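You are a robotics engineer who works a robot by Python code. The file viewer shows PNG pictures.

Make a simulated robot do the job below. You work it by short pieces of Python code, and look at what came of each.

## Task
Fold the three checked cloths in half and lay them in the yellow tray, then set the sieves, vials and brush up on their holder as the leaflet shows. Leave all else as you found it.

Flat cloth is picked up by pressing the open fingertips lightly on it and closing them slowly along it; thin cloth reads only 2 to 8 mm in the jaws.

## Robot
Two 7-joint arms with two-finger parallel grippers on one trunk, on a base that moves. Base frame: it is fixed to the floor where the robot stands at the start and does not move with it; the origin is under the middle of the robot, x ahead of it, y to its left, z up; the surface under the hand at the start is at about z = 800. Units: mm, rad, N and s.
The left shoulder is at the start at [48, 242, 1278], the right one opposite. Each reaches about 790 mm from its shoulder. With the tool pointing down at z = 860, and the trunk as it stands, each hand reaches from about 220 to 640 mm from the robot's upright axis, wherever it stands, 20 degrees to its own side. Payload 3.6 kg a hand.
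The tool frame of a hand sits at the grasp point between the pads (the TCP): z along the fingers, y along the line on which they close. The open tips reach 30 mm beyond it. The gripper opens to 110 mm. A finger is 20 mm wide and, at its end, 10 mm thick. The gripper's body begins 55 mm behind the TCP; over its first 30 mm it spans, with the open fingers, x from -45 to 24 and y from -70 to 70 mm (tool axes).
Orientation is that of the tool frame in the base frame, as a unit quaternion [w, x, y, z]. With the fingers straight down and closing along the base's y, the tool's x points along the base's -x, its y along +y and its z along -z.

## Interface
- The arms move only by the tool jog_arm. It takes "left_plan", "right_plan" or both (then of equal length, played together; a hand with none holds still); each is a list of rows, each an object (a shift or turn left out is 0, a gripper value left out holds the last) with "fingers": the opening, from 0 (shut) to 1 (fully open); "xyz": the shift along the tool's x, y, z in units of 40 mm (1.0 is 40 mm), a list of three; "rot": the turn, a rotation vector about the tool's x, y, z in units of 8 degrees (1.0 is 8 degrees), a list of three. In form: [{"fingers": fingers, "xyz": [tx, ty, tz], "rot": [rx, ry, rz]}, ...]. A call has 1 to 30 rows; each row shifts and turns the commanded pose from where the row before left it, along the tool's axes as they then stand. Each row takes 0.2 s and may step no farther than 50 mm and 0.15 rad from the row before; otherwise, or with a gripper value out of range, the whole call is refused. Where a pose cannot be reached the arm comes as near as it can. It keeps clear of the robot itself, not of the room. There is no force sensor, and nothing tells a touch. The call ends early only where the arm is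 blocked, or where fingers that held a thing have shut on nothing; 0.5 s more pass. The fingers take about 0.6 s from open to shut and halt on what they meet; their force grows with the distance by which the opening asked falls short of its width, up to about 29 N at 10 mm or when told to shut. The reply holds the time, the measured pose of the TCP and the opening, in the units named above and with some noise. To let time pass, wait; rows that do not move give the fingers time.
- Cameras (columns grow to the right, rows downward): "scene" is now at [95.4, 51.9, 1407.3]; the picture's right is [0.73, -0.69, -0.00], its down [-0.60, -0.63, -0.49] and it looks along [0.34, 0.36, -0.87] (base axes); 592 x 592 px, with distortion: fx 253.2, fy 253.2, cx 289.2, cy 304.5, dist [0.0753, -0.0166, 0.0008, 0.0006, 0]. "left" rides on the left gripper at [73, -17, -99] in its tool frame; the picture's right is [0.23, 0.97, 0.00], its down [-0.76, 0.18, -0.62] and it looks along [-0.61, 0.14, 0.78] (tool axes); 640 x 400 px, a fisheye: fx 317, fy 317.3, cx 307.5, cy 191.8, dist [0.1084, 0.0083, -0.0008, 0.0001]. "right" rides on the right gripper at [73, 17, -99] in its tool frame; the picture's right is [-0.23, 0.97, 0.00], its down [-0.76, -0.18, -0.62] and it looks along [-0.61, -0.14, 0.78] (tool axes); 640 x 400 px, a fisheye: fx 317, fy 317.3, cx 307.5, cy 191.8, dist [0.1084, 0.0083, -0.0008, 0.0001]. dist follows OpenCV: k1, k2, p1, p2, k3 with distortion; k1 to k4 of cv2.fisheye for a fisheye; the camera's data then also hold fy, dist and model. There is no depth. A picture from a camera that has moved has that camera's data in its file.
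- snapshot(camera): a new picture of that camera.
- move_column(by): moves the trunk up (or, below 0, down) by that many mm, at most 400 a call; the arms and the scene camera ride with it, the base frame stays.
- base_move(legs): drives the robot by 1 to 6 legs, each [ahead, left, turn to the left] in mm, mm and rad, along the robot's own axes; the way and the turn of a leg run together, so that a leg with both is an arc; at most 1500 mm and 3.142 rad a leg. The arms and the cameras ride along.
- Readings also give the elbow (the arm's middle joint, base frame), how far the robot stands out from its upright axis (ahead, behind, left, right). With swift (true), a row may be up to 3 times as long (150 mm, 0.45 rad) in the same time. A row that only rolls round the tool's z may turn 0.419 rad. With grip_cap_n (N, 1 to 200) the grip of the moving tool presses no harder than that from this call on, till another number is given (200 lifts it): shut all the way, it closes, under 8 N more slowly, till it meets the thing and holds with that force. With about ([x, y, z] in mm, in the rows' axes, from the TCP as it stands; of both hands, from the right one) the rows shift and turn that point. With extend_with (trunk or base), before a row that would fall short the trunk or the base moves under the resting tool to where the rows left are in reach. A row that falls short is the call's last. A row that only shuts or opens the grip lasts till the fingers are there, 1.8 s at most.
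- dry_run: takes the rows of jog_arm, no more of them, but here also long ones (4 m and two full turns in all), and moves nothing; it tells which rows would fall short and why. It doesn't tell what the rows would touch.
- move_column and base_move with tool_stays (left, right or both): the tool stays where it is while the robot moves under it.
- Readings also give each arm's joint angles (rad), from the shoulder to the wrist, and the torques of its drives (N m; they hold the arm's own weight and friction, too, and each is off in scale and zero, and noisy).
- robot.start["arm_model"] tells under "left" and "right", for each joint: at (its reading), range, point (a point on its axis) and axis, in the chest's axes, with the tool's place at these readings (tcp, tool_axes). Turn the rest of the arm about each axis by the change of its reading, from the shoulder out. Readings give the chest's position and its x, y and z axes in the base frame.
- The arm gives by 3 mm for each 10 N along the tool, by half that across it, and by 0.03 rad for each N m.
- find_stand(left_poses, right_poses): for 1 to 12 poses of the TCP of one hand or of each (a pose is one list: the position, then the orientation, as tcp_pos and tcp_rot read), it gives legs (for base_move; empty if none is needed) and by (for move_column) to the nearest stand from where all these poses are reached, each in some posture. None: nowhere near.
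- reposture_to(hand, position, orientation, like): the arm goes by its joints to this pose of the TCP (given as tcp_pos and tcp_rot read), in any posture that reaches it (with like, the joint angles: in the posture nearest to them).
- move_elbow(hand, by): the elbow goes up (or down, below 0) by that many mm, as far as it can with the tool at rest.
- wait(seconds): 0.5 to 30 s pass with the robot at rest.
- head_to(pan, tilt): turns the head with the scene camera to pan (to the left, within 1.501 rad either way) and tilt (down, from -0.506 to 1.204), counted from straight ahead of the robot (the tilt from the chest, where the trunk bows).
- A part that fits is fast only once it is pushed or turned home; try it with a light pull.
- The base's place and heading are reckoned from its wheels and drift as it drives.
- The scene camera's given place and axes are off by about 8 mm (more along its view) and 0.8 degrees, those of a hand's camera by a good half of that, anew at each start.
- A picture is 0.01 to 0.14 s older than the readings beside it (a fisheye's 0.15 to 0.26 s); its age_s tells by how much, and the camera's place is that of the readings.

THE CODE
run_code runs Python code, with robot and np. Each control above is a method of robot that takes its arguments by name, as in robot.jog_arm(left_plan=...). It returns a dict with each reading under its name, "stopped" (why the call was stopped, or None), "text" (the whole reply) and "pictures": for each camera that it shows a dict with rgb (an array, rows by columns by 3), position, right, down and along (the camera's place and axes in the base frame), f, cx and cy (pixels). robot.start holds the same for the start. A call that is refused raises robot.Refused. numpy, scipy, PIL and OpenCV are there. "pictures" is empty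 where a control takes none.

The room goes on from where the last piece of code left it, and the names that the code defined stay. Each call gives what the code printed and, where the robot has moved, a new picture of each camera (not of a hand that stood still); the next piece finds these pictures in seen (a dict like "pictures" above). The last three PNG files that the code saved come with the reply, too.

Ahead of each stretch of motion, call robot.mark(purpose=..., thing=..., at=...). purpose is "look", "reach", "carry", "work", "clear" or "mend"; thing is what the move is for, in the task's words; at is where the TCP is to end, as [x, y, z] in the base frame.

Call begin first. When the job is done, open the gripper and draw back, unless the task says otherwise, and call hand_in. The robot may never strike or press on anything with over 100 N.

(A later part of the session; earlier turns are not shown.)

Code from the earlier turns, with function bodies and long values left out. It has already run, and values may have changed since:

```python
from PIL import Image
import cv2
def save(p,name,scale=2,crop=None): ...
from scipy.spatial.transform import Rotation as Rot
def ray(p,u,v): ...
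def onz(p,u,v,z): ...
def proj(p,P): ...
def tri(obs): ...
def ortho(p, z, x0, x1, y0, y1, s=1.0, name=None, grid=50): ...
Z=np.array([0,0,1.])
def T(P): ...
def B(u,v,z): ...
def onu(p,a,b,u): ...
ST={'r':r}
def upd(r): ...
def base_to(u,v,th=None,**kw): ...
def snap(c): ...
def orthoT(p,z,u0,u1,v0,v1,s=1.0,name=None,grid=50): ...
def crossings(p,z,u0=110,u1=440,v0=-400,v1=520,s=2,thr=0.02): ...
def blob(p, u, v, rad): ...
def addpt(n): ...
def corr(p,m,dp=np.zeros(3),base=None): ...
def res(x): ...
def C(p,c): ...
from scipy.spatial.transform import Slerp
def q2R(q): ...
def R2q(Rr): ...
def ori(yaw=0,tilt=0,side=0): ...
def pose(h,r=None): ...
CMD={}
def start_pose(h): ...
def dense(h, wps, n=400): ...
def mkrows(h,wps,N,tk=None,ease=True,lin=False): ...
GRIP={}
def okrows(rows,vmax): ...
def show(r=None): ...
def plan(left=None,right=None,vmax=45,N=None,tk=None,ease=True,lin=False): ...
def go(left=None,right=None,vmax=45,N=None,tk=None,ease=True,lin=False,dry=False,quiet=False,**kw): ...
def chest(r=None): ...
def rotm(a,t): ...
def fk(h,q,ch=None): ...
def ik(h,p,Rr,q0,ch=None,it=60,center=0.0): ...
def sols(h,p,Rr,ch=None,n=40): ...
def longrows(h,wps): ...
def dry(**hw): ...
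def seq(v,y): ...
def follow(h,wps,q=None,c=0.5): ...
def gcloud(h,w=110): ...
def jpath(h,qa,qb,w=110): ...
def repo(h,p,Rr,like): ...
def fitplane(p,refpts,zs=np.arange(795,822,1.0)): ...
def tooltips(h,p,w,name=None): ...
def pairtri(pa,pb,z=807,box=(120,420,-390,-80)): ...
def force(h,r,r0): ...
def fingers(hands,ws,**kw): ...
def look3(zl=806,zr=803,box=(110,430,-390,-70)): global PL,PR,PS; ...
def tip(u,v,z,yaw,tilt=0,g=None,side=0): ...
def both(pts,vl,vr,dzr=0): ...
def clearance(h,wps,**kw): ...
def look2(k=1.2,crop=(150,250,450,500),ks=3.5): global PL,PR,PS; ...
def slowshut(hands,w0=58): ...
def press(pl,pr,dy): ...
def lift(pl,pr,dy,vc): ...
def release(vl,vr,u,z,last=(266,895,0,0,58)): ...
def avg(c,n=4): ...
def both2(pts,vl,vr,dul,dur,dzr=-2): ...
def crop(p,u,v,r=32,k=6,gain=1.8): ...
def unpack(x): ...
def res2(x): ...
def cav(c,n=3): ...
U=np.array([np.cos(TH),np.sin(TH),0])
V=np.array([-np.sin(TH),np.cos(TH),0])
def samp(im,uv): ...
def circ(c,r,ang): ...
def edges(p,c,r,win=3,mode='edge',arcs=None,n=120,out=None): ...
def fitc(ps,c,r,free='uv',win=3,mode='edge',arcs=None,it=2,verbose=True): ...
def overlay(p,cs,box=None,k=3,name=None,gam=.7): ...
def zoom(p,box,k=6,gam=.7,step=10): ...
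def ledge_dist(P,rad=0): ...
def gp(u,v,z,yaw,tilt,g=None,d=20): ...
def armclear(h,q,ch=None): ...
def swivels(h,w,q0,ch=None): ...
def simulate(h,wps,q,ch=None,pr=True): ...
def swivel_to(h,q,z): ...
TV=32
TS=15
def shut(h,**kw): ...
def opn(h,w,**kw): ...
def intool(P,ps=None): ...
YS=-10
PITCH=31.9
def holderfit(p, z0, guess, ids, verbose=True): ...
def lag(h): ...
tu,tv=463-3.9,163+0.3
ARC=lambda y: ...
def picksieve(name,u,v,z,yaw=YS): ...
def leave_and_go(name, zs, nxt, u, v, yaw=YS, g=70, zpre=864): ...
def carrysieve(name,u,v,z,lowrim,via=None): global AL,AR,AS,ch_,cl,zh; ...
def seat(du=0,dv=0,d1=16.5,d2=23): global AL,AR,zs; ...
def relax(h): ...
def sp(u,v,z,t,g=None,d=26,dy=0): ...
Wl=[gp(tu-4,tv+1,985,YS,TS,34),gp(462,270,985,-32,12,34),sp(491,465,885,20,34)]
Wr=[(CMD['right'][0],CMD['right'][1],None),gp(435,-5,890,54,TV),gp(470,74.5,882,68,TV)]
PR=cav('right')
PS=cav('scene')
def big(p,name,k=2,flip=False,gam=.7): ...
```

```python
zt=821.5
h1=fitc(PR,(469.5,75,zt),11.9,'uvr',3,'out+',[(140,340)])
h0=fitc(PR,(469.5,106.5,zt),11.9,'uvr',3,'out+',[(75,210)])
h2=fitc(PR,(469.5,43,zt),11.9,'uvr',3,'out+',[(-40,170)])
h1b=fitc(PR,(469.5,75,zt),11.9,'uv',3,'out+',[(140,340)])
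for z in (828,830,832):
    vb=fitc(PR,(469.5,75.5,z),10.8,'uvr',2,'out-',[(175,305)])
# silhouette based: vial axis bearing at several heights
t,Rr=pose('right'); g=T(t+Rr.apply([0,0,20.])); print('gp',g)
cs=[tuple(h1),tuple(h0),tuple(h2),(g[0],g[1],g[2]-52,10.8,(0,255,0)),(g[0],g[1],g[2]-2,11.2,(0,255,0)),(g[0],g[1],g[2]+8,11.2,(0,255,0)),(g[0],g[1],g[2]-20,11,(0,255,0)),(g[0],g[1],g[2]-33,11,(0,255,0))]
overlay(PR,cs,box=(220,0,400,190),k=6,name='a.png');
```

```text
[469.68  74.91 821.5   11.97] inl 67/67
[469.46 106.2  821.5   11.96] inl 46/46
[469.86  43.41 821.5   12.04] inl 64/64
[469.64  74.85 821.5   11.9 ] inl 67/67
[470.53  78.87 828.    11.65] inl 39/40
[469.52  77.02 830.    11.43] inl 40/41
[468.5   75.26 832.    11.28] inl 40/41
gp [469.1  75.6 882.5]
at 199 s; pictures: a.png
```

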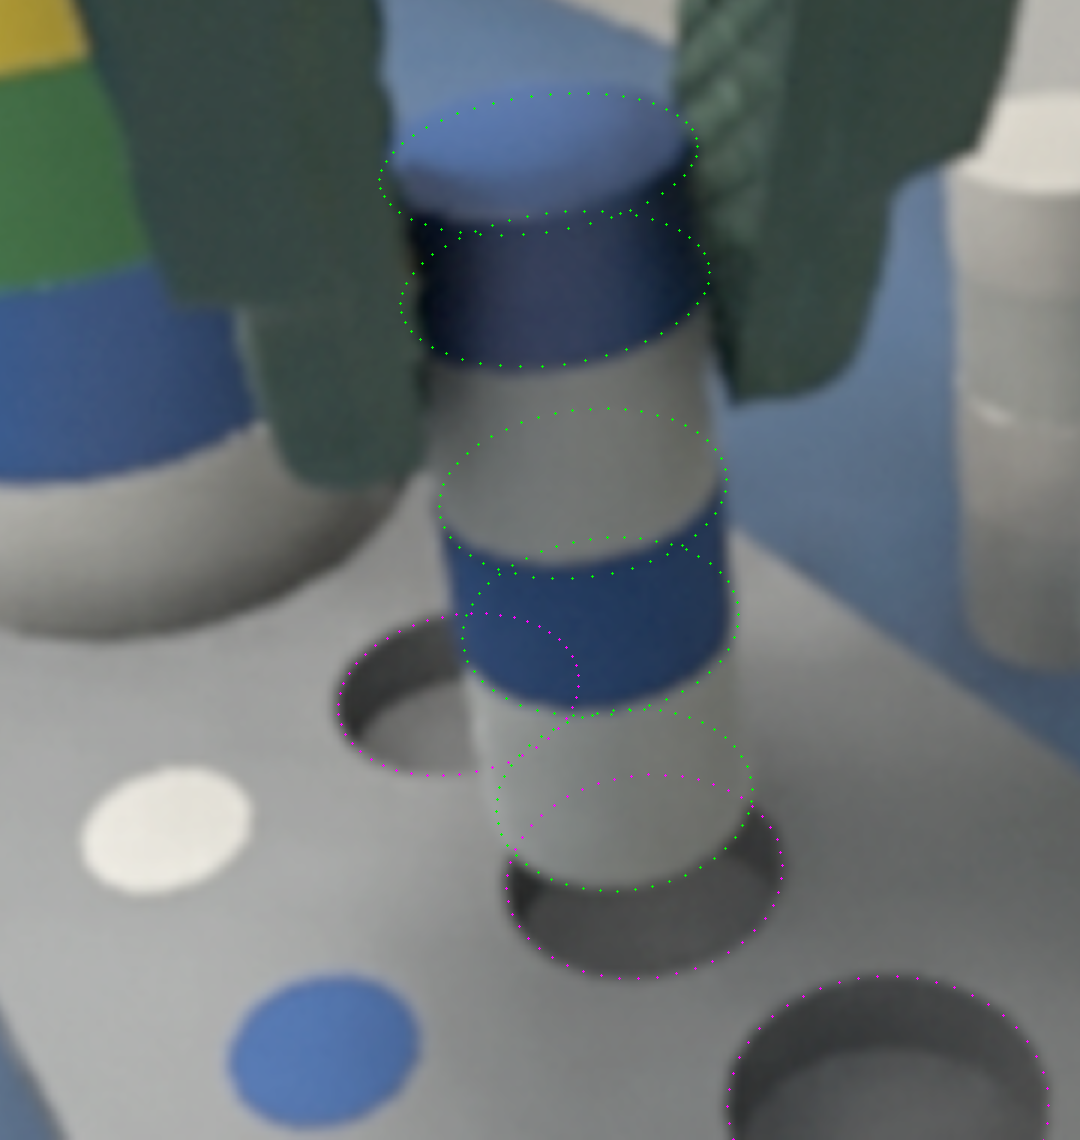

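```python
r0=ST['r']
robot.mark(purpose='carry',thing='blue vial',at=[float(x) for x in gp(470.4,74.9,861,68,TV)[0]])
go(right=[gp(470.4,74.9,868,68,TV)],N=3)
print(lag('right'),force('right',ST['r'],r0))
if lag('right')<1.8:
    go(right=[gp(470.4,74.9,861.5,68,TV)],N=2); print(lag('right'),force('right',ST['r'],r0))
PR2=cav('right')
t,Rr=pose('right'); g=T(t+Rr.apply([0,0,20.])); print('gp',g)
overlay(PR2,[tuple(h1),tuple(h0),tuple(h2),(g[0],g[1],g[2]-2,11.2,(0,255,0)),(g[0],g[1],g[2]+8,11.2,(0,255,0)),(g[0],g[1],g[2]-20,11,(0,255,0)),(g[0],g[1],g[2]-33,11,(0,255,0))],box=(220,0,400,190),k=6,name='a.png');
```

```text
3 rows
left [492.3 456.8 908.1] grip 34.8 err [ 1.3  0.7 -1.3] [-0.005 -0.001  0.002] q [1.461, 0.473, -1.909, 1.306, 1.801, -1.674, -0.105] elb [ 306.8  574.6 1214.9] tq [14.14, -1.21, 6.79, 0.4, -0.1, -0.39, 0.14]
right [466.1  65.4 885. ] grip 20.9 err [-0.3  0.3  0. ] [-0.002  0.003 -0.004] q [1.136, 0.73, -1.567, 1.531, 1.672, -0.831, -0.269] elb [ 231.6 -211.2 1155. ] tq [15.47, 1.79, 6.32, 2.75, 0.21, 0.31, 0.08]
t 200.4 stopped None chest [  -0.9  220.4 1279.5]
0.03903807687152039 [ 0.6  0.5 -0.7]
2 rows
left [492.2 456.8 908.4] grip 34.8 err [ 1.2  0.7 -1. ] [-0.005 -0.001  0.002] q [1.461, 0.473, -1.909, 1.306, 1.801, -1.674, -0.105] elb [ 306.8  574.6 1214.9] tq [13.66, -1.65, 6.55, 0.17, -0.14, -0.34, 0.07]
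right [466.3  66.  879.8] grip 20.9 err [-0.2  0.9  1.3] [-0.002  0.004 -0.006] q [1.126, 0.721, -1.566, 1.513, 1.67, -0.824, -0.281] elb [ 231.2 -209.2 1152. ] tq [12.98, 0.68, 5.29, 2.15, 0.2, 0.19, 0.02]
t 200.9 stopped None chest [  -1.2  220.3 1279.6]
1.339038076871475 [-1.8 -2.3  6.1]
gp [470.2  75.7 862.8]
at 201 s; pictures: scene, right, a.png
```

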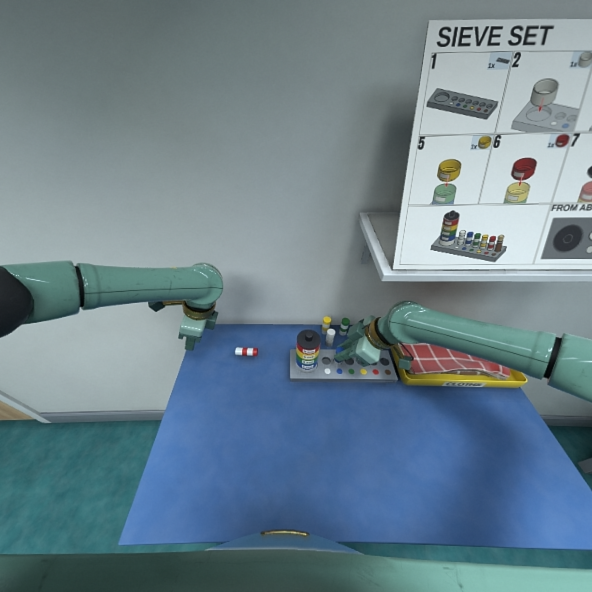

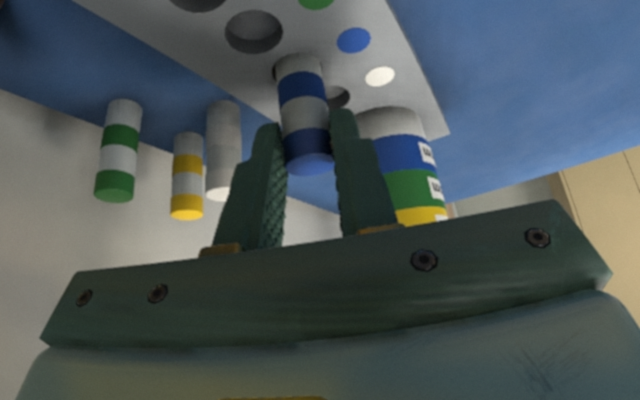

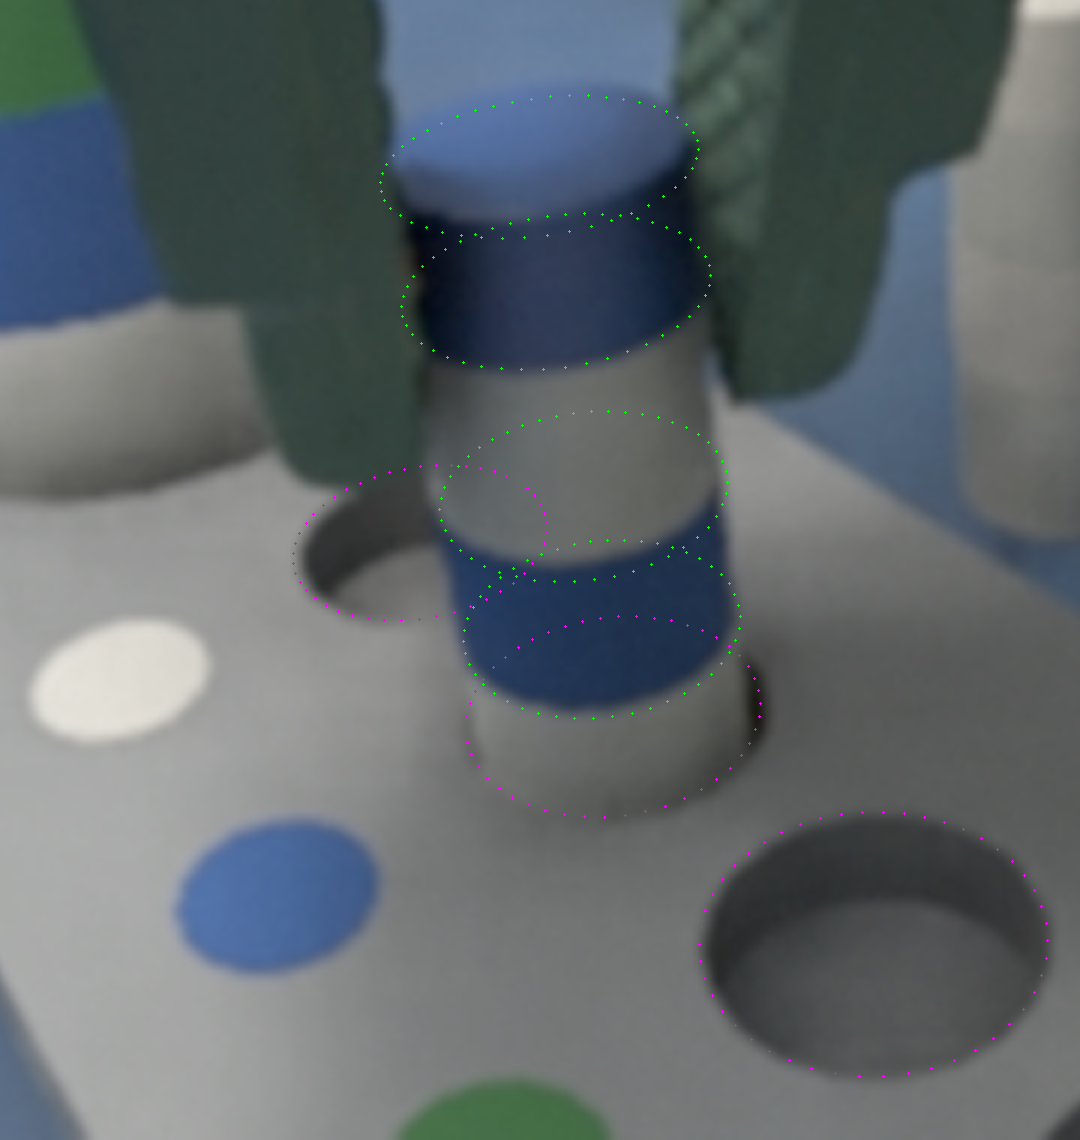

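```python
def gripcloud(w,h='right'):
    P=[]
    for s in (1,-1):
        for z in np.arange(-55,30.1,4.25):
            th=10 if z>14 else (15+ (14-z)*10/69)
            for x in (-10,-5,0,5,10):
                for y in (0,th/2,th): P.append((x,s*(w/2+y),z,0))
    for z in (-55,-65,-75,-85):
        for x in np.linspace(-45,24,8):
            for y in np.linspace(-70,70,15): P.append((x,y,z,1))
    for z in np.arange(-90,-161,-10):
        for a in np.arange(16)*np.pi/8: P.append((50*np.cos(a),50*np.sin(a),z,2))
    sy=1 if h=='right' else -1
    for d in np.array(np.meshgrid([-1,0,1],[-1,0,1],[-1,0,1])).reshape(3,-1).T:
        P.append((73+20*d[0],sy*17+20*d[1],-104+20*d[2],3))
    return np.array(P,float)
OBS={'tower':(460,162,29,940),'knob':(460,162,10,958),'white':(540,92,11.2,861),'yellow':(585,98,11.2,861),'green':(582,45,11.2,861),'brush':(545,-56,11.2,870),'blue':(470,75,11.2,872)}
def cyl_d(P,c):
    dr=np.hypot(P[:,0]-c[0],P[:,1]-c[1])-c[2]; dz=P[:,2]-c[3]
    return np.where((dr>0)&(dz>0),np.hypot(dr,dz),np.maximum(dr,dz))
RM=np.stack([U,V,Z])
def clear(p,Rr,w,h='right',skip=(),held=None):
    G=gripcloud(w,h); P=(p+Rr.apply(G[:,:3]))@RM.T; o={}
    for k,c in OBS.items():
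        if k in skip: continue
        d=cyl_d(P,c); o[k]=(round(d.min(),1),int(G[d.argmin(),3]))
    o['wall']=(round(613-P[:,0].max(),1),0)
    return o
def pathclear(h,wps,start=None,skip=(),w0=None,n=8):
    pp,Rp=start or CMD[h]; w=w0 if w0 is not None else max(GRIP[h],21)
    for p,Rr,g in wps:
        sl=Slerp([0,1],Rot.concatenate([Rp,Rr])); m={}; w1=w if g is None else max(g,21)
        for s in np.linspace(0,1,n+1)[1:]:
            for k,x in clear(pp+(p-pp)*s,sl(s),w+(w1-w)*s,h,skip).items():
                if k not in m or x[0]<m[k][0]: m[k]=x
        pp,Rp,w=p,Rr,w1
        print(T(p+Rr.apply([0,0,20.])),{k:(float(x[0]),x[1]) for k,x in m.items() if x[0]<30})
zT=800
for nm,c in (('white',(540,92)),('yellow',(585,98)),('green',(582,45))):
    for p in (PR,PR2):
        print(nm,end=' '); fitc(p,(c[0],c[1],860),11.2,'uv',4,'edge',it=3)
overlay(PR,[(c[0],c[1],z,11.1) for c in ((540,92),(585,98),(582,45)) for z in (800,860)],box=(80,50,280,220),k=6,name='a.png');
for y in (20,35,45,55,68):
    print(y,{k:(float(x[0]),x[1]) for k,x in clear(*gp(540,92,852,y,TV)[:2],34).items() if x[0]<40})
for y in (68,74,80,86,92):
    print('place',y,{k:(float(x[0]),x[1]) for k,x in clear(*gp(470,107,862,y,TV)[:2],26,skip=('white',)).items() if x[0]<40})
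```

```text
white [540.67  94.13 860.    11.2 ] inl 58/84
white [541.07  92.03 860.    11.2 ] inl 36/69
yellow [586.83 100.58 860.    11.2 ] inl 79/113
yellow [585.44  98.91 860.    11.2 ] inl 82/113
green [584.5   45.35 860.    11.2 ] inl 85/114
green [582.71  44.39 860.    11.2 ] inl 81/114
20 {'tower': (-5.9, 1), 'knob': (13.1, 1), 'white': (5.8, 0), 'yellow': (20.2, 0), 'green': (21.2, 0), 'blue': (30.9, 1)}
35 {'tower': (4.3, 1), 'knob': (23.3, 1), 'white': (5.8, 0), 'yellow': (15.3, 0), 'green': (19.5, 0), 'blue': (26.8, 0), 'wall': (34.1, 0)}
45 {'tower': (7.2, 1), 'knob': (26.1, 1), 'white': (5.8, 0), 'yellow': (11.1, 0), 'green': (19.1, 0), 'blue': (22.1, 0), 'wall': (24.6, 0)}
55 {'tower': (9.0, 1), 'knob': (28.0, 1), 'white': (5.8, 0), 'yellow': (6.9, 0), 'green': (16.7, 0), 'blue': (17.6, 0), 'wall': (16.6, 0)}
68 {'tower': (18.5, 1), 'knob': (37.5, 1), 'white': (5.8, 0), 'yellow': (4.0, 0), 'green': (13.2, 0), 'blue': (16.1, 0), 'wall': (8.7, 0)}
place 68 {'tower': (5.2, 0), 'knob': (24.2, 0), 'blue': (1.4, 0)}
place 74 {'tower': (7.4, 0), 'knob': (26.4, 0), 'blue': (2.0, 0)}
place 80 {'tower': (9.7, 0), 'knob': (28.7, 0), 'blue': (3.7, 0)}
place 86 {'tower': (11.4, 0), 'knob': (30.4, 0), 'blue': (5.8, 0)}
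place 92 {'tower': (12.8, 0), 'knob': (31.8, 0), 'blue': (6.6, 0)}
at 201 s; pictures: a.png
```

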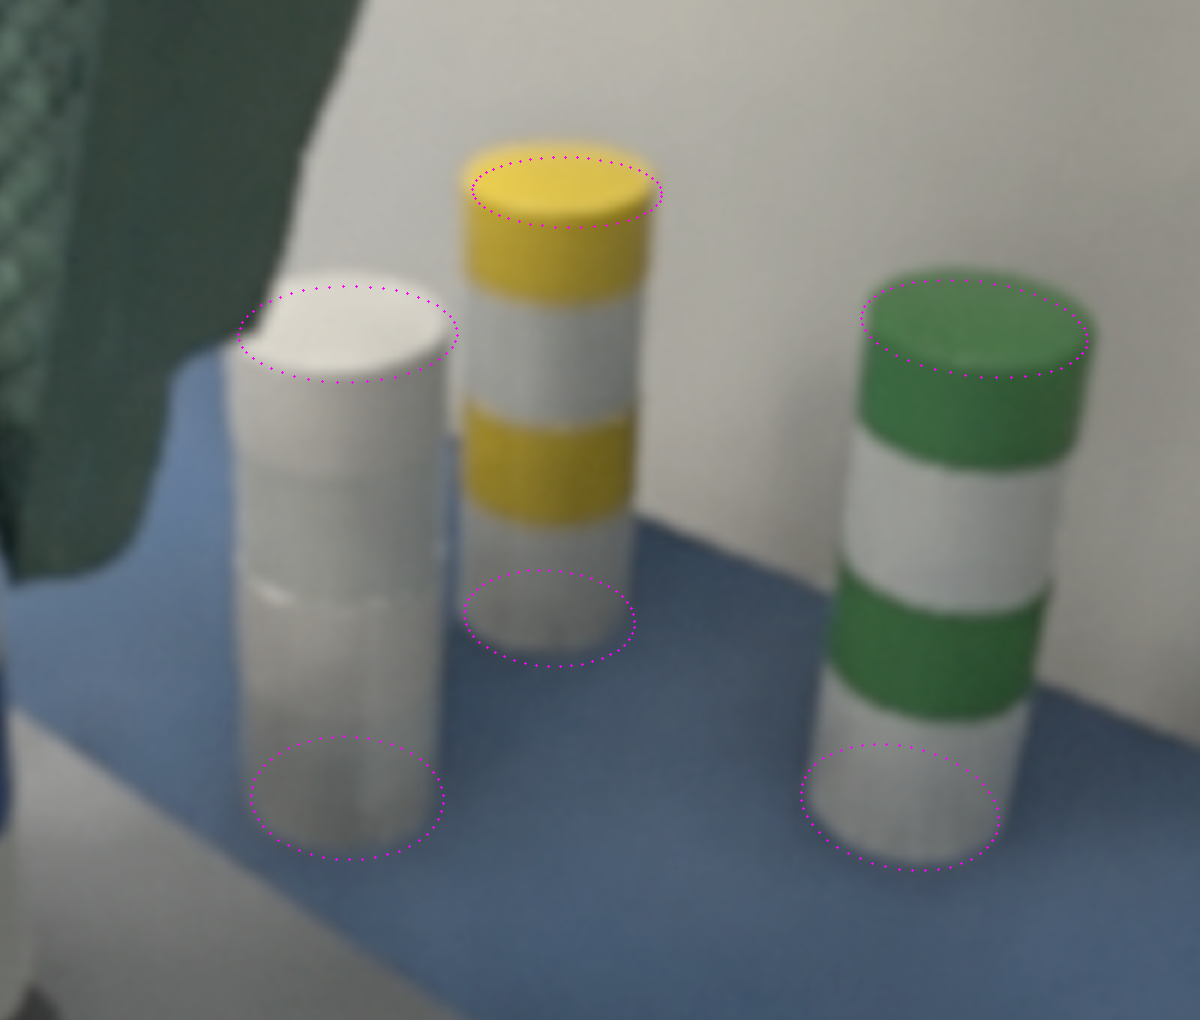

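```python
OBS.update(white=(541,93,11.2,861),yellow=(586,100,11.2,861),green=(583.5,45,11.2,861))
def back(u,v,z,yaw,tilt,s,g=None):
    p,Rr,_=gp(u,v,z,yaw,tilt); return (p-Rr.apply([0,0,float(s)]),Rr,g)
W1=[back(470.4,74.9,862,68,TV,22,32),gp(480,62,895,64,TV,32),back(541,93,853,52,TV,30,32)]
pathclear('right',W1,w0=32)
W2=[gp(541,93,853,52,TV,32),gp(541,93,875,54,TV,21),gp(510,95,884,72,TV),gp(470,106.5,883,84,TV),gp(470,106.5,863,84,TV),gp(470,106.5,863,84,TV,27),gp(470,106.5,892,84,TV,27)]
pathclear('right',W2,start=W1[-1][:2],w0=32,skip=('white',))
q=simulate('right',W1+W2,np.array(ST['r']['right_joint angles']))
```

```text
[466.   64.1 880.7] {'blue': (4.4, 0)}
[480.  62. 895.] {'blue': (3.8, 0)}
[531.2  80.5 878.4] {'tower': (27.6, 1), 'white': (12.0, 0), 'yellow': (28.4, 0), 'green': (26.7, 0), 'blue': (3.0, 0), 'wall': (27.6, 0)}
[541.  93. 853.] {'tower': (7.8, 1), 'knob': (26.8, 1), 'yellow': (8.9, 0), 'green': (19.6, 0), 'blue': (20.7, 0), 'wall': (17.8, 0)}
[541.  93. 875.] {'tower': (8.5, 1), 'knob': (26.9, 1), 'yellow': (9.0, 0), 'green': (20.6, 0), 'blue': (22.3, 0), 'wall': (16.3, 0)}
[510.  95. 884.] {'tower': (21.4, 1), 'knob': (26.4, 1), 'yellow': (18.3, 0), 'blue': (15.5, 0), 'wall': (18.5, 0)}
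[470.  106.5 883. ] {'tower': (11.4, 0), 'blue': (11.7, 0)}
[470.  106.5 863. ] {'tower': (11.4, 0), 'blue': (4.0, 0)}
[470.  106.5 863. ] {'tower': (11.4, 0), 'blue': (4.1, 0)}
[470.  106.5 892. ] {'tower': (11.4, 0), 'blue': (7.1, 0)}
   [462.1  54.3 897.6] [ 1.15  0.78 -1.56  1.58  1.69 -0.85 -0.27] e 0.0 m 0.94 q6 0.83 [ 225.6 -222.6 1162.1] [122.  35.  27.]
   [475.4  52.5 912. ] [ 1.18  0.77 -1.56  1.58  1.67 -0.86 -0.17] e 0.0 m 0.94 q6 0.85 [ 229.6 -222.3 1169.2] [124.  22.  13.]
   [524.7  72.1 895.4] [ 1.18  0.62 -1.56  1.38  1.53 -0.81  0.05] e 0.0 m 0.94 q6 0.81 [ 255.2 -182.3 1157.2] [99. 22. 14.]
   [534.5  84.6 870. ] [ 1.15  0.53 -1.56  1.25  1.55 -0.77 -0.02] e 0.0 m 0.93 q6 0.77 [ 261.6 -159.  1142.4] [93. 23. 31.]
   [534.8  84.4 892. ] [ 1.18  0.56 -1.55  1.3   1.59 -0.82 -0.03] e 0.0 m 0.94 q6 0.77 [ 263.2 -166.4 1153.3] [91. 21. 33.]
   [506.7  84.9 901. ] [ 1.17  0.6  -1.5   1.33  1.84 -0.95 -0.44] e 0.0 m 0.96 q6 0.82 [ 256.7 -177.  1153.4] [91. 17. 24.]
   [468.9  96.  900. ] [ 1.15  0.63 -1.5   1.41  1.9  -1.03 -0.59] e 0.0 m 0.96 q6 0.96 [ 250.3 -184.5 1150.7] [98. 18. 24.]
   [468.9  96.  880. ] [ 1.11  0.6  -1.5   1.36  1.9  -1.   -0.64] e 0.0 m 0.96 q6 1.0 [ 249.  -177.8 1140.3] [104.  24.  26.]
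   [468.9  96.  880. ] [ 1.11  0.6  -1.5   1.36  1.9  -1.   -0.64] e 0.0 m 0.97 q6 1.0 [ 249.  -177.8 1140.3] [106.  39.  45.]
   [468.9  96.  909. ] [ 1.16  0.64 -1.5   1.44  1.91 -1.04 -0.56] e 0.0 m 0.95 q6 1.0 [ 250.9 -187.3 1155.3] [103.  17.  16.]
at 201 s; pictures: none, as the robot has not moved
```

```python
W1=[back(470.4,74.9,862,68,TV,24,32),gp(484,62,899,63,TV,32),gp(512,70,893,56,TV,32),back(541,93,853,52,TV,28,32)]
pathclear('right',W1,w0=32)
robot.mark(purpose='clear',thing='blue vial',at=[float(x) for x in W1[0][0]])
opn('right',32)
robot.mark(purpose='reach',thing='white vial',at=[float(x) for x in gp(541,93,853,52,TV)[0]])
go(right=W1,N=9)
PW=cav('right')
overlay(PW,[(c[0],c[1],z,11.1) for c in ((541,93),(586,100),(583.5,45)) for z in (800,860)],box=(130,0,450,220),k=4,name='a.png');
```

```text
[465.6  63.1 882.4] {'blue': (4.4, 0)}
[484.  62. 899.] {'blue': (5.0, 0)}
[512.  70. 893.] {'blue': (8.8, 0)}
[531.9  81.3 876.7] {'tower': (25.9, 1), 'white': (10.4, 0), 'yellow': (26.6, 0), 'green': (26.3, 0), 'blue': (12.8, 0), 'wall': (26.9, 0)}
left [492.1 456.7 908.2] grip 34.8 err [ 1.1  0.6 -1.2] [-0.005 -0.001  0.002] q [1.461, 0.473, -1.909, 1.306, 1.801, -1.674, -0.105] elb [ 306.8  574.6 1214.9] tq [14.13, -1.24, 6.77, 0.28, -0.16, -0.36, 0.12]
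right [465.4  66.  878.1] grip 31.7 err [-1.1  0.9 -0.4] [-0.004  0.002 -0.004] q [1.121, 0.721, -1.566, 1.513, 1.665, -0.819, -0.283] elb [ 231.1 -209.1 1150.8] tq [15.54, 0.84, 6.7, 2.22, 0.35, 0.2, 0.02]
t 201.5 stopped None chest [  -1.2  220.3 1279.5]
9 rows
left [492.3 456.8 908.3] grip 34.8 err [ 1.3  0.7 -1.1] [-0.005 -0.001  0.002] q [1.461, 0.473, -1.909, 1.306, 1.801, -1.674, -0.105] elb [ 306.8  574.6 1214.9] tq [13.91, -1.07, 6.52, 0.38, -0.2, -0.36, 0.11]
right [525.6  73.7 893.2] grip 31.7 err [ 0.2  0.7 -0.5] [0.005 0.005 0.002] q [1.171, 0.611, -1.546, 1.37, 1.539, -0.817, 0.044] elb [ 254.4 -180.1 1154.1] tq [16.23, 0.95, 6.32, 2.62, 0.14, 0.39, 0.12]
t 203.7 stopped None chest [  -1.   220.4 1279.6]
at 204 s; pictures: scene, right, a.png
```

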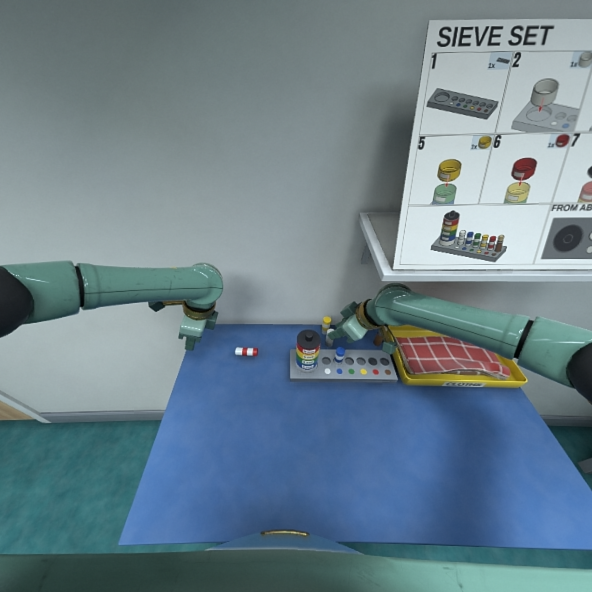

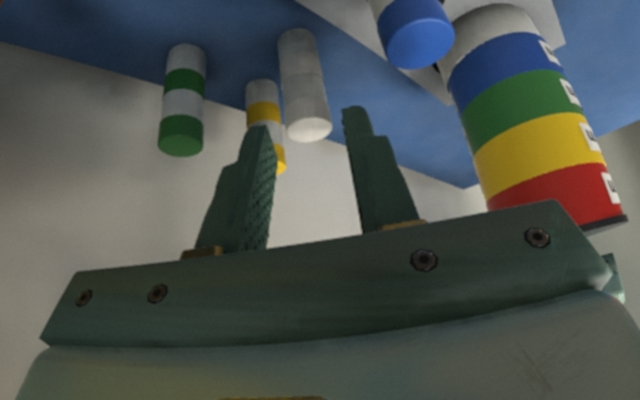

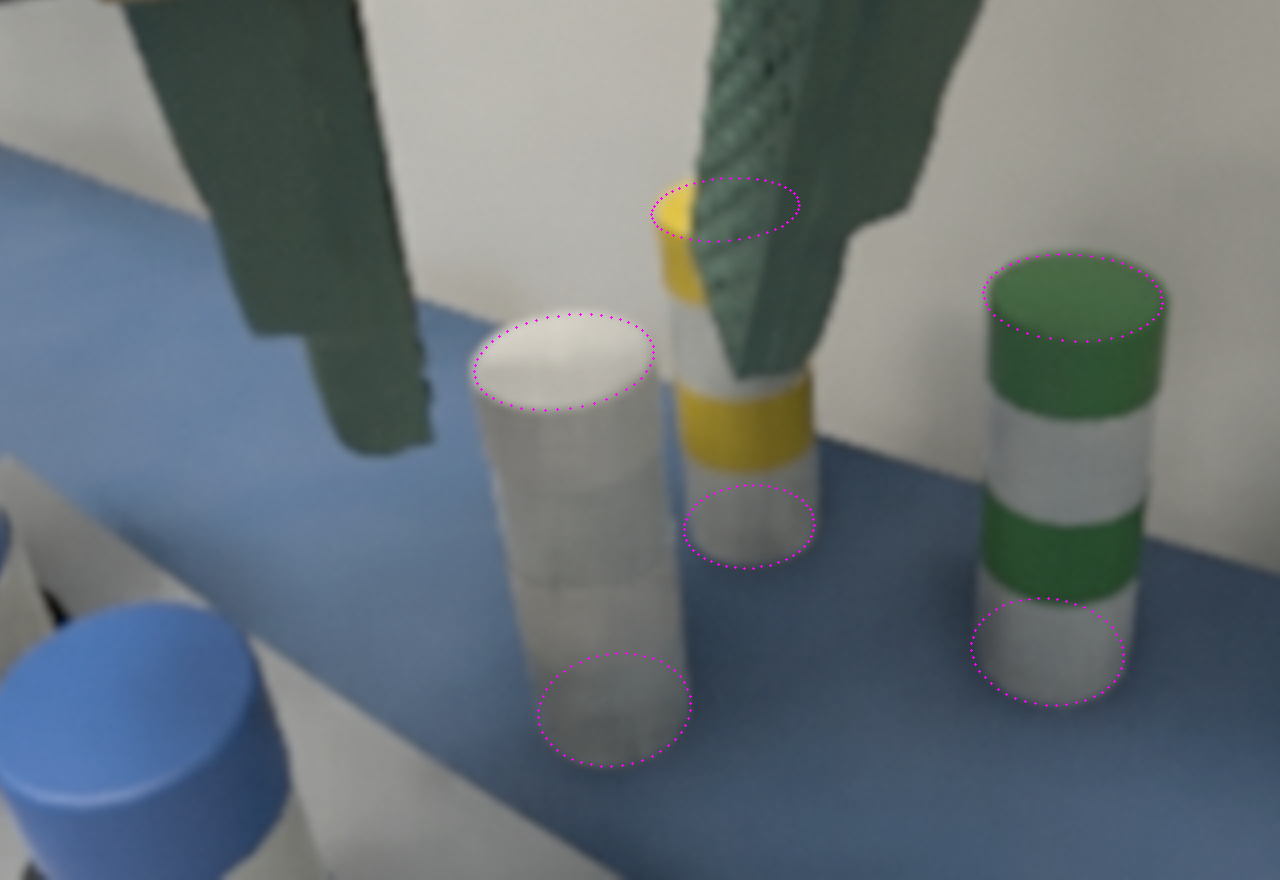

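```python
OBS['blue']=(470.2,75.5,11.5,871.5)
r0=ST['r']
go(right=[gp(541.2,92.8,853.5,52,TV,32)],N=4)
print(force('right',ST['r'],r0))
shut('right',grip_cap_n=15)
WVpose=pose('right'); t,Rr=WVpose; print('gp',T(t+Rr.apply([0,0,20.])))
if 19<ST['r']['right_grip_width']<24:
    W2=[gp(541,92.5,876,54,TV),gp(510,94,885,72,TV),gp(470.3,106.6,883,84,TV)]
    robot.mark(purpose='carry',thing='white vial',at=[float(x) for x in gp(470.3,106.6,864,84,TV)[0]])
    go(right=W2,N=11)
PW2=cav('right'); t,Rr=pose('right'); g=T(t+Rr.apply([0,0,20.])); print('gp',g)
overlay(PW2,[(470.2,107.3,820.5,12),(g[0],g[1],g[2]-53.5,11,(0,255,0)),(g[0],g[1],g[2]+6.5,11.3,(0,255,0)),(470.2,75.5,871,11.3),(438.3,108,820.5,8.1)],box=(200,0,420,200),k=5,name='a.png');
```

```text
4 rows
left [492.3 456.8 908.3] grip 34.8 err [ 1.3  0.7 -1.1] [-0.005 -0.001  0.002] q [1.461, 0.473, -1.909, 1.306, 1.801, -1.674, -0.105] elb [ 306.8  574.6 1214.9] tq [13.68, -1.13, 6.66, 0.28, -0.18, -0.33, 0.1]
right [534.5  84.4 870.8] grip 31.7 err [-0.2 -0.1  0.3] [0.003 0.004 0.001] q [1.136, 0.536, -1.538, 1.251, 1.548, -0.782, -0.026] elb [ 260.1 -159.8 1139.9] tq [16.78, 0.31, 5.73, 2.5, 0.16, 0.37, 0.07]
t 204.9 stopped None chest [  -1.1  220.3 1279.6]
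[-1.6 -1.1  1.1]
left [492.2 456.8 908.3] grip 34.8 err [ 1.2  0.7 -1.1] [-0.005 -0.001  0.002] q [1.461, 0.473, -1.909, 1.306, 1.801, -1.674, -0.105] elb [ 306.8  574.6 1214.9] tq [13.93, -1.27, 6.87, 0.33, -0.21, -0.36, 0.12]
right [534.8  84.3 870.8] grip 20.9 err [ 0.1 -0.2  0.3] [0.004 0.007 0.001] q [1.136, 0.534, -1.538, 1.248, 1.555, -0.785, -0.03] elb [ 260.6 -159.  1140.1] tq [17.55, -0.24, 6.41, 1.93, 0.3, 0.23, 0.01]
t 206.0 stopped None chest [  -1.1  220.3 1279.6]
gp [541.2  92.7 853.8]
11 rows
left [492.2 456.7 908.3] grip 34.8 err [ 1.2  0.6 -1.1] [-0.005 -0.001  0.002] q [1.461, 0.473, -1.909, 1.306, 1.801, -1.674, -0.103] elb [ 306.8  574.6 1214.9] tq [13.9, -1.46, 6.67, 0.39, -0.24, -0.35, 0.12]
right [468.5  95.6 900. ] grip 20.9 err [-0.7 -0.4  0. ] [-0.003 -0.001 -0.003] q [1.143, 0.628, -1.491, 1.422, 1.894, -1.033, -0.574] elb [ 249.9 -185.  1150.1] tq [15.74, 0.79, 6.53, 2.5, 0.54, 0.19, 0.08]
t 208.5 stopped None chest [  -1.2  220.3 1279.4]
gp [469.7 106.1 883. ]
at 208 s; pictures: scene, right, a.png
```

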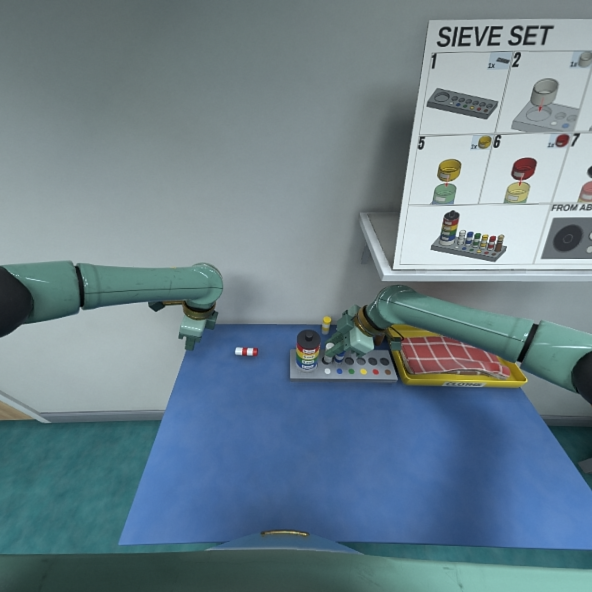

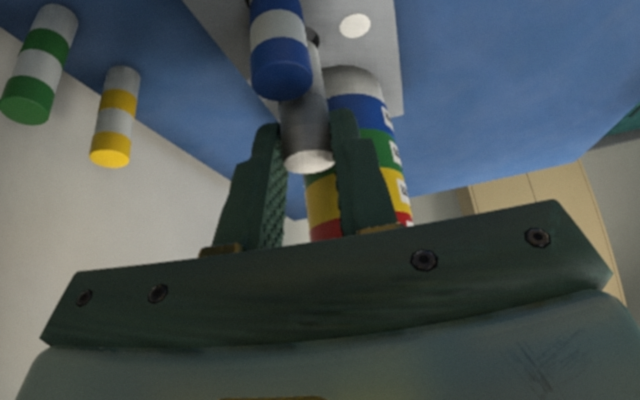

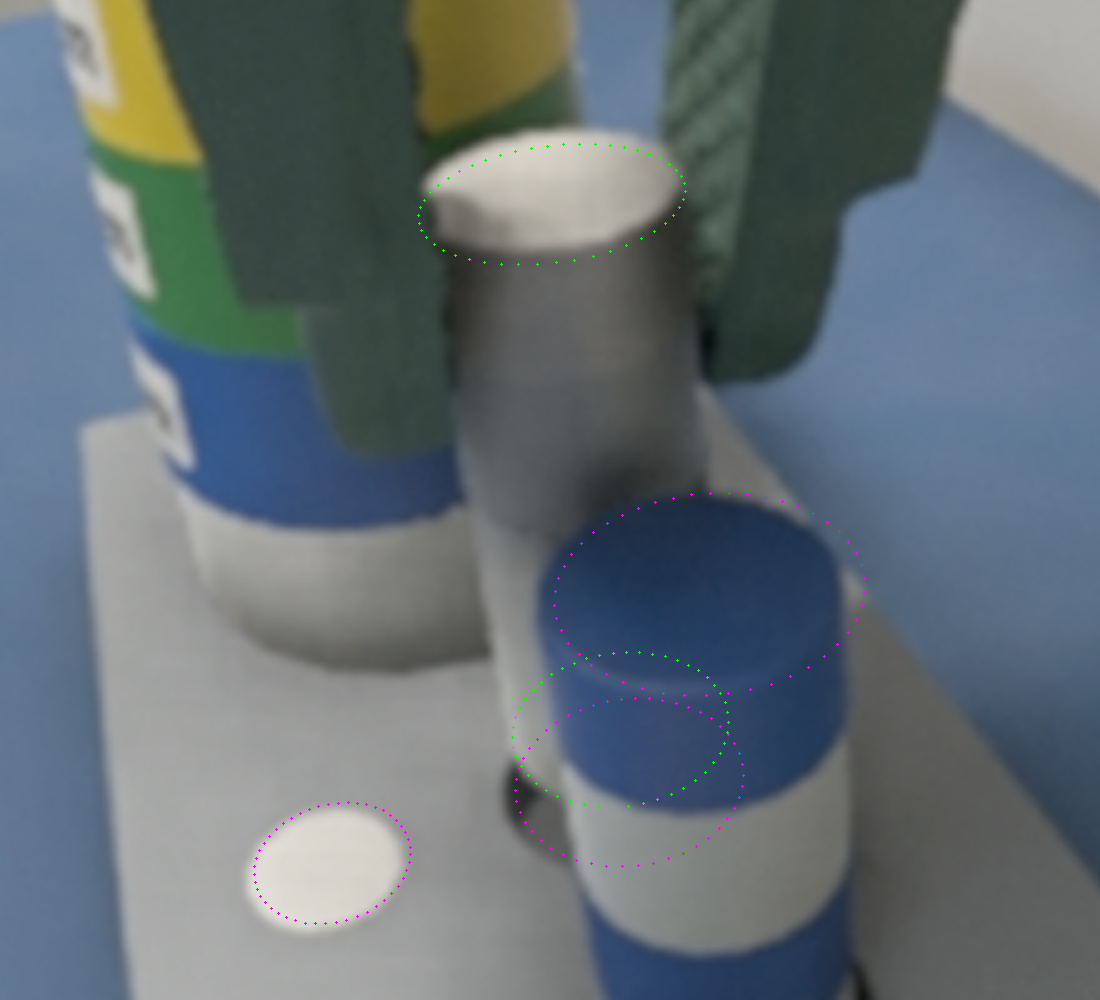

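```python
for p in (PR,PR2,PW2):
    d=fitc(p,(438,107.5,820.5),8.1,'uvr',3,'edge')
for p in (PR,PR2):
    fitc(p,(469.8,107,820.5),12,'uv',3,'out+',[(75,210)])
fitc(PW2,(469.2,106.5,820.5),12,'u',2.5,'out+',[(160,215)])
for z in (889.5,890.5,891.5): fitc(PW2,(469.5,106.5,z),11.3,'uv',2.5,'out-',[(20,140),(230,310)])
for z in (889.5,890.5,891.5): fitc(PR,(469.5,76,z),11.3,'uv',2.5,'edge',[(20,110),(220,290)])
fitc(PW2,(469.5,106.5,829.5),11,'u',2.5,'out-',[(175,215)])
PS=cav('scene'); Image.fromarray(zoom(PS,(300,325,370,385),14)).save('b.png')
```

```text
[438.25 108.   820.5    8.1 ] inl 120/120
[439.   107.13 820.5    7.98] inl 120/120
[437.33 107.37 820.5    8.04] inl 120/120
[469.89 107.33 820.5   12.  ] inl 46/46
[470.39 106.19 820.5   12.  ] inl 39/39
[468.97 106.5  820.5   12.  ] inl 18/18
[471.16 108.06 889.5   11.3 ] inl 35/41
[469.38 107.51 890.5   11.3 ] inl 34/62
[469.04 104.75 891.5   11.3 ] inl 37/66
[477.9   70.74 889.5   11.3 ] inl 9/18
[469.59  77.6  890.5   11.3 ] inl 44/51
[468.62  75.7  891.5   11.3 ] inl 35/50
[469.24 106.5  829.5   11.  ] inl 12/12
at 208 s; pictures: b.png
```

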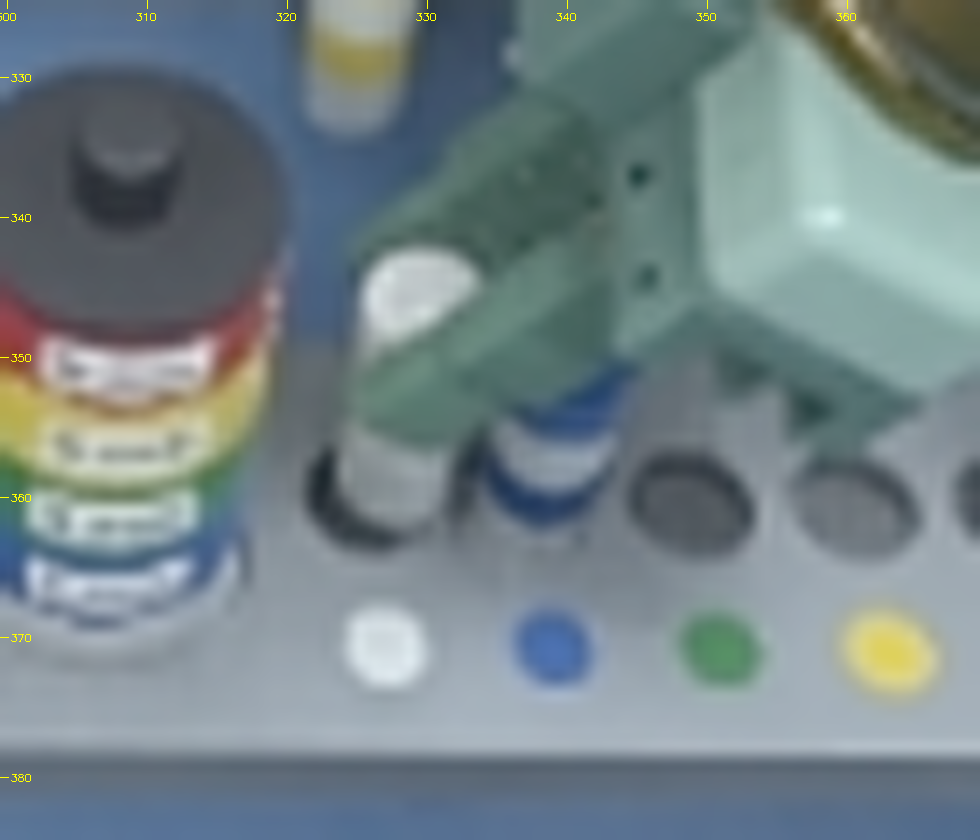

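```python
def insert(h,u,v,z1,z2,yaw,tilt,d=20):
    r0=ST['r']
    go(**{h:[gp(u,v,z1,yaw,tilt,d=d)]},N=3,quiet=True); l=lag(h); print('lag',round(l,2),force(h,ST['r'],r0))
    if l<1.8:
        go(**{h:[gp(u,v,z2,yaw,tilt,d=d)]},N=2,quiet=True); print('lag',round(lag(h),2),force(h,ST['r'],r0))
    t,Rr=pose(h); g=T(t+Rr.apply([0,0,float(d)])); print('gp',g); show(); return g
g=insert('right',469.8,106.5,869.5,863.5,84,TV)
PW3=cav('right')
overlay(PW3,[(469.2,106.6,820.5,12),(g[0],g[1],g[2]+7.5,11.3,(0,255,0)),(469.2,75.5,871,11.3),(437.5,107.3,820.5,8.1)],box=(200,0,420,200),k=5,name='a.png');
```

```text
lag 0.34 [0.8 1.2 2. ]
lag 0.54 [1.  1.5 1.7]
gp [469.8 107.6 864.1]
left [492.3 457.1 908.2] grip 34.8 err [ 1.3  1.  -1.2] [-0.005 -0.001  0.002] q [1.461, 0.473, -1.909, 1.306, 1.801, -1.674, -0.103] elb [ 306.8  574.6 1214.9] tq [13.91, -1.61, 6.78, 0.15, -0.2, -0.35, 0.12]
right [468.6  97.  881. ] grip 20.9 err [-0.1  1.   0.5] [ 0.004 -0.003 -0.005] q [1.105, 0.607, -1.484, 1.375, 1.881, -1.004, -0.623] elb [ 247.3 -178.9 1139.1] tq [14.95, 1.53, 5.11, 2.0, 0.25, -0.42, 0.15]
t 210.1 stopped None chest [  -1.   220.7 1279.4]
at 210 s; pictures: scene, right, a.png
```

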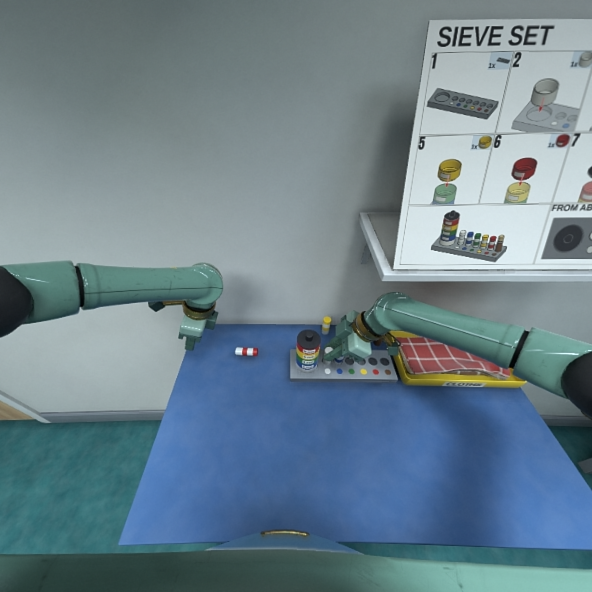

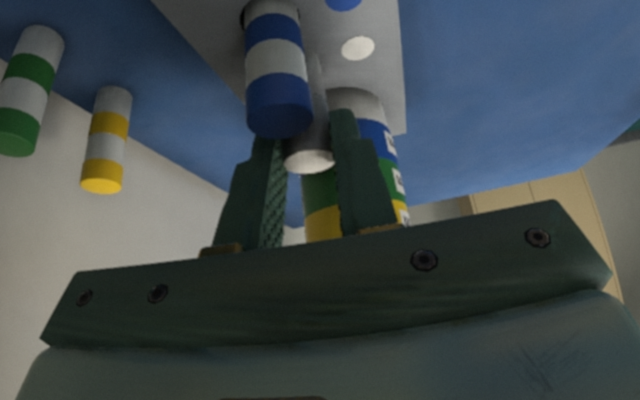

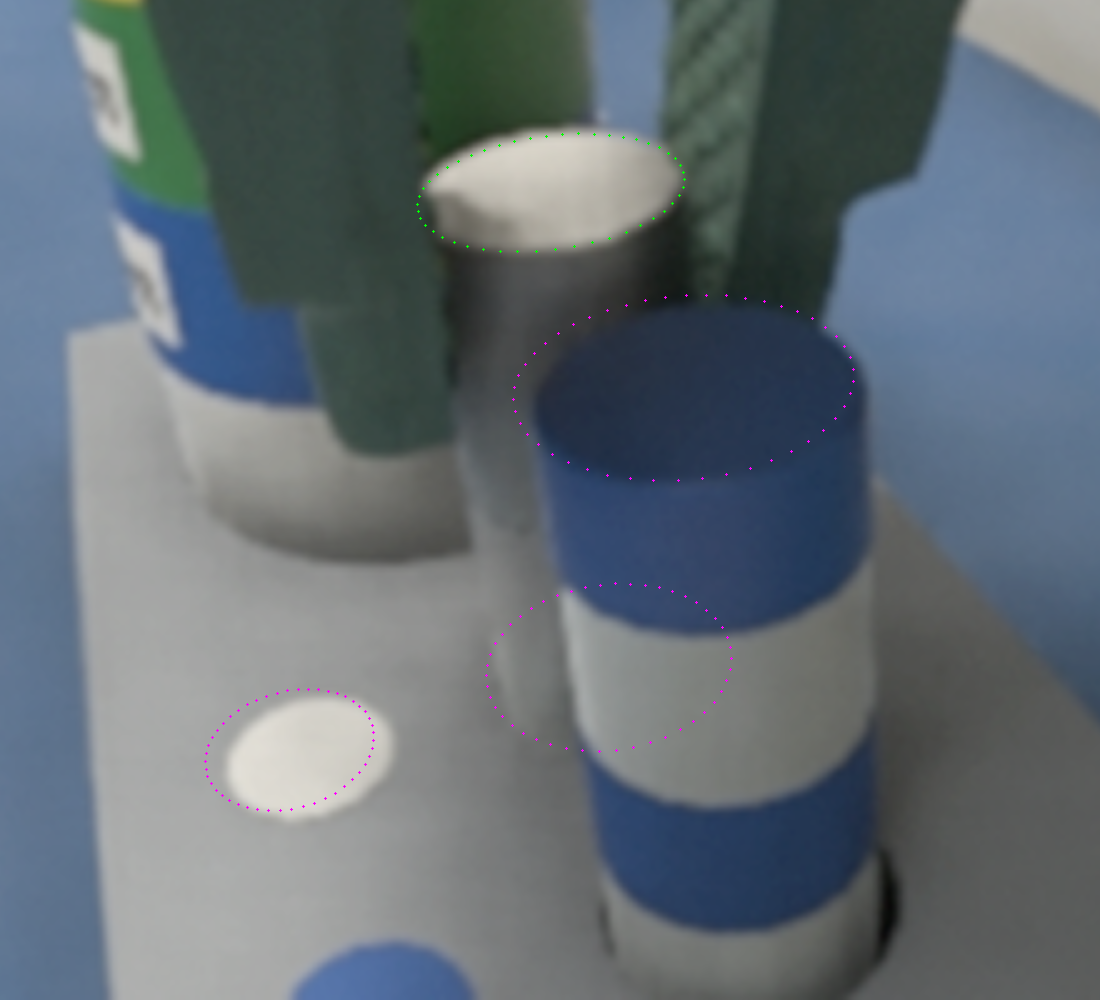

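```python
OBS['white']=(470,107,11.5,871.5)
for p in (PW,PW2,PW3): fitc(p,(583.5,45,860.3),11.3,'uv',4,'edge',it=3)
for y in (0,10,20,30,40):
    print(y,{k:(float(x[0]),x[1]) for k,x in clear(*gp(583.5,45,853,y,TV)[:2],34).items() if x[0]<40})
for y in (60,68,74,80,86):
    print('place',y,{k:(float(x[0]),x[1]) for k,x in clear(*gp(470.3,43.5,863,y,TV)[:2],28,skip=('green',)).items() if x[0]<40})
W1=[gp(470,104,885,84,TV,28),gp(480,92,899,78,TV,30),gp(525,55,896,48,TV,34),back(583.5,45,853,24,TV,30,34)]
pathclear('right',W1,w0=28)
W2=[gp(583.5,45,853,24,TV,34),gp(580,43,876,27,TV,21),gp(530,36,884,52,TV),gp(470.3,43.5,883,78,TV),gp(470.3,43.5,863,78,TV)]
pathclear('right',W2,start=W1[-1][:2],w0=34,skip=('green',))
q=simulate('right',W1+W2,np.array(ST['r']['right_joint angles']))
```

```text
[583.38  44.22 860.3   11.3 ] inl 99/114
[582.22  44.52 860.3   11.3 ] inl 83/87
[580.79  42.46 860.3   11.3 ] inl 62/66
0 {'tower': (37.8, 1), 'white': (29.2, 3), 'yellow': (11.8, 0), 'green': (5.8, 0), 'blue': (22.8, 3), 'wall': (15.7, 0)}
10 {'yellow': (12.0, 0), 'green': (5.8, 0), 'brush': (36.0, 1), 'blue': (27.9, 3), 'wall': (11.2, 0)}
20 {'yellow': (13.7, 0), 'green': (5.8, 0), 'brush': (34.2, 1), 'wall': (7.0, 0)}
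30 {'yellow': (13.9, 0), 'green': (5.8, 0), 'brush': (36.2, 1), 'blue': (35.6, 1), 'wall': (-4.1, 0)}
40 {'yellow': (15.9, 0), 'green': (5.8, 0), 'blue': (36.0, 1), 'wall': (-14.3, 0)}
place 60 {'white': (30.3, 0), 'blue': (2.5, 0)}
place 68 {'white': (33.5, 0), 'blue': (4.5, 0)}
place 74 {'white': (35.7, 0), 'blue': (6.2, 0)}
place 80 {'white': (37.3, 0), 'blue': (8.1, 0)}
place 86 {'white': (38.9, 0), 'blue': (10.1, 0)}
[470. 104. 885.] {'tower': (11.7, 0), 'white': (2.3, 0), 'blue': (6.3, 0)}
[480.  92. 899.] {'tower': (15.0, 0), 'white': (3.3, 0), 'blue': (13.7, 0)}
[525.  55. 896.] {'tower': (25.6, 0), 'white': (14.7, 0), 'blue': (12.2, 0)}
[569.   38.5 878.4] {'yellow': (27.6, 0), 'green': (12.6, 0), 'blue': (29.2, 0), 'wall': (17.0, 0)}
[583.5  45.  853. ] {'yellow': (13.5, 0), 'wall': (2.5, 0)}
[580.  43. 876.] {'yellow': (14.5, 0), 'wall': (2.5, 0)}
[530.  36. 884.] {'yellow': (26.9, 0), 'wall': (5.4, 0)}
[470.3  43.5 883. ] {'blue': (8.9, 0)}
[470.3  43.5 863. ] {'blue': (6.4, 0)}
   [468.9  93.5 902. ] [ 1.14  0.63 -1.48  1.42  1.9  -1.04 -0.58] e 0.0 m 0.96 q6 1.01 [ 248.7 -186.4 1150.2] [105.  23.  23.]
   [477.8  81.6 916. ] [ 1.17  0.67 -1.49  1.46  1.86 -1.01 -0.47] e 0.0 m 0.96 q6 1.01 [ 245.8 -197.2 1159.4] [106.  12.   9.]
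   [517.9  47.1 913. ] [ 1.19  0.71 -1.53  1.49  1.48 -0.84  0.18] e 0.0 m 1.02 q6 0.84 [ 241.5 -206.2 1165.1] [109.  12.   9.]
   [559.3  34.2 895.4] [ 1.16  0.61 -1.51  1.36  1.17 -0.89  0.74] e 0.0 m 1.01 q6 0.84 [ 254.3 -178.8 1150.8] [100.  15.  13.]
   [573.8  40.7 870. ] [ 1.13  0.52 -1.52  1.2   1.19 -0.81  0.65] e 0.0 m 0.92 q6 0.81 [ 261.9 -154.9 1138.7] [93. 24. 31.]
   [570.6  38.2 893. ] [ 1.17  0.57 -1.51  1.28  1.25 -0.85  0.6 ] e 0.0 m 0.92 q6 0.82 [ 260.6 -168.7 1150.8] [93. 21. 32.]
   [523.5  27.6 901. ] [ 1.16  0.72 -1.5   1.4   1.62 -0.83 -0.07] e 0.0 m 0.98 q6 0.81 [ 237.8 -207.4 1159.7] [95. 21. 24.]
   [468.1  33.1 900. ] [ 1.11  0.77 -1.46  1.46  1.92 -1.   -0.6 ] e 0.0 m 0.95 q6 0.84 [ 223.  -221.9 1156.4] [117.  22.  24.]
   [468.1  33.1 880. ] [ 1.08  0.75 -1.46  1.41  1.91 -0.98 -0.65] e 0.0 m 0.95 q6 0.98 [ 222.9 -215.4 1146.3] [131.  29.  26.]
at 210 s; pictures: none, as the robot has not moved
```

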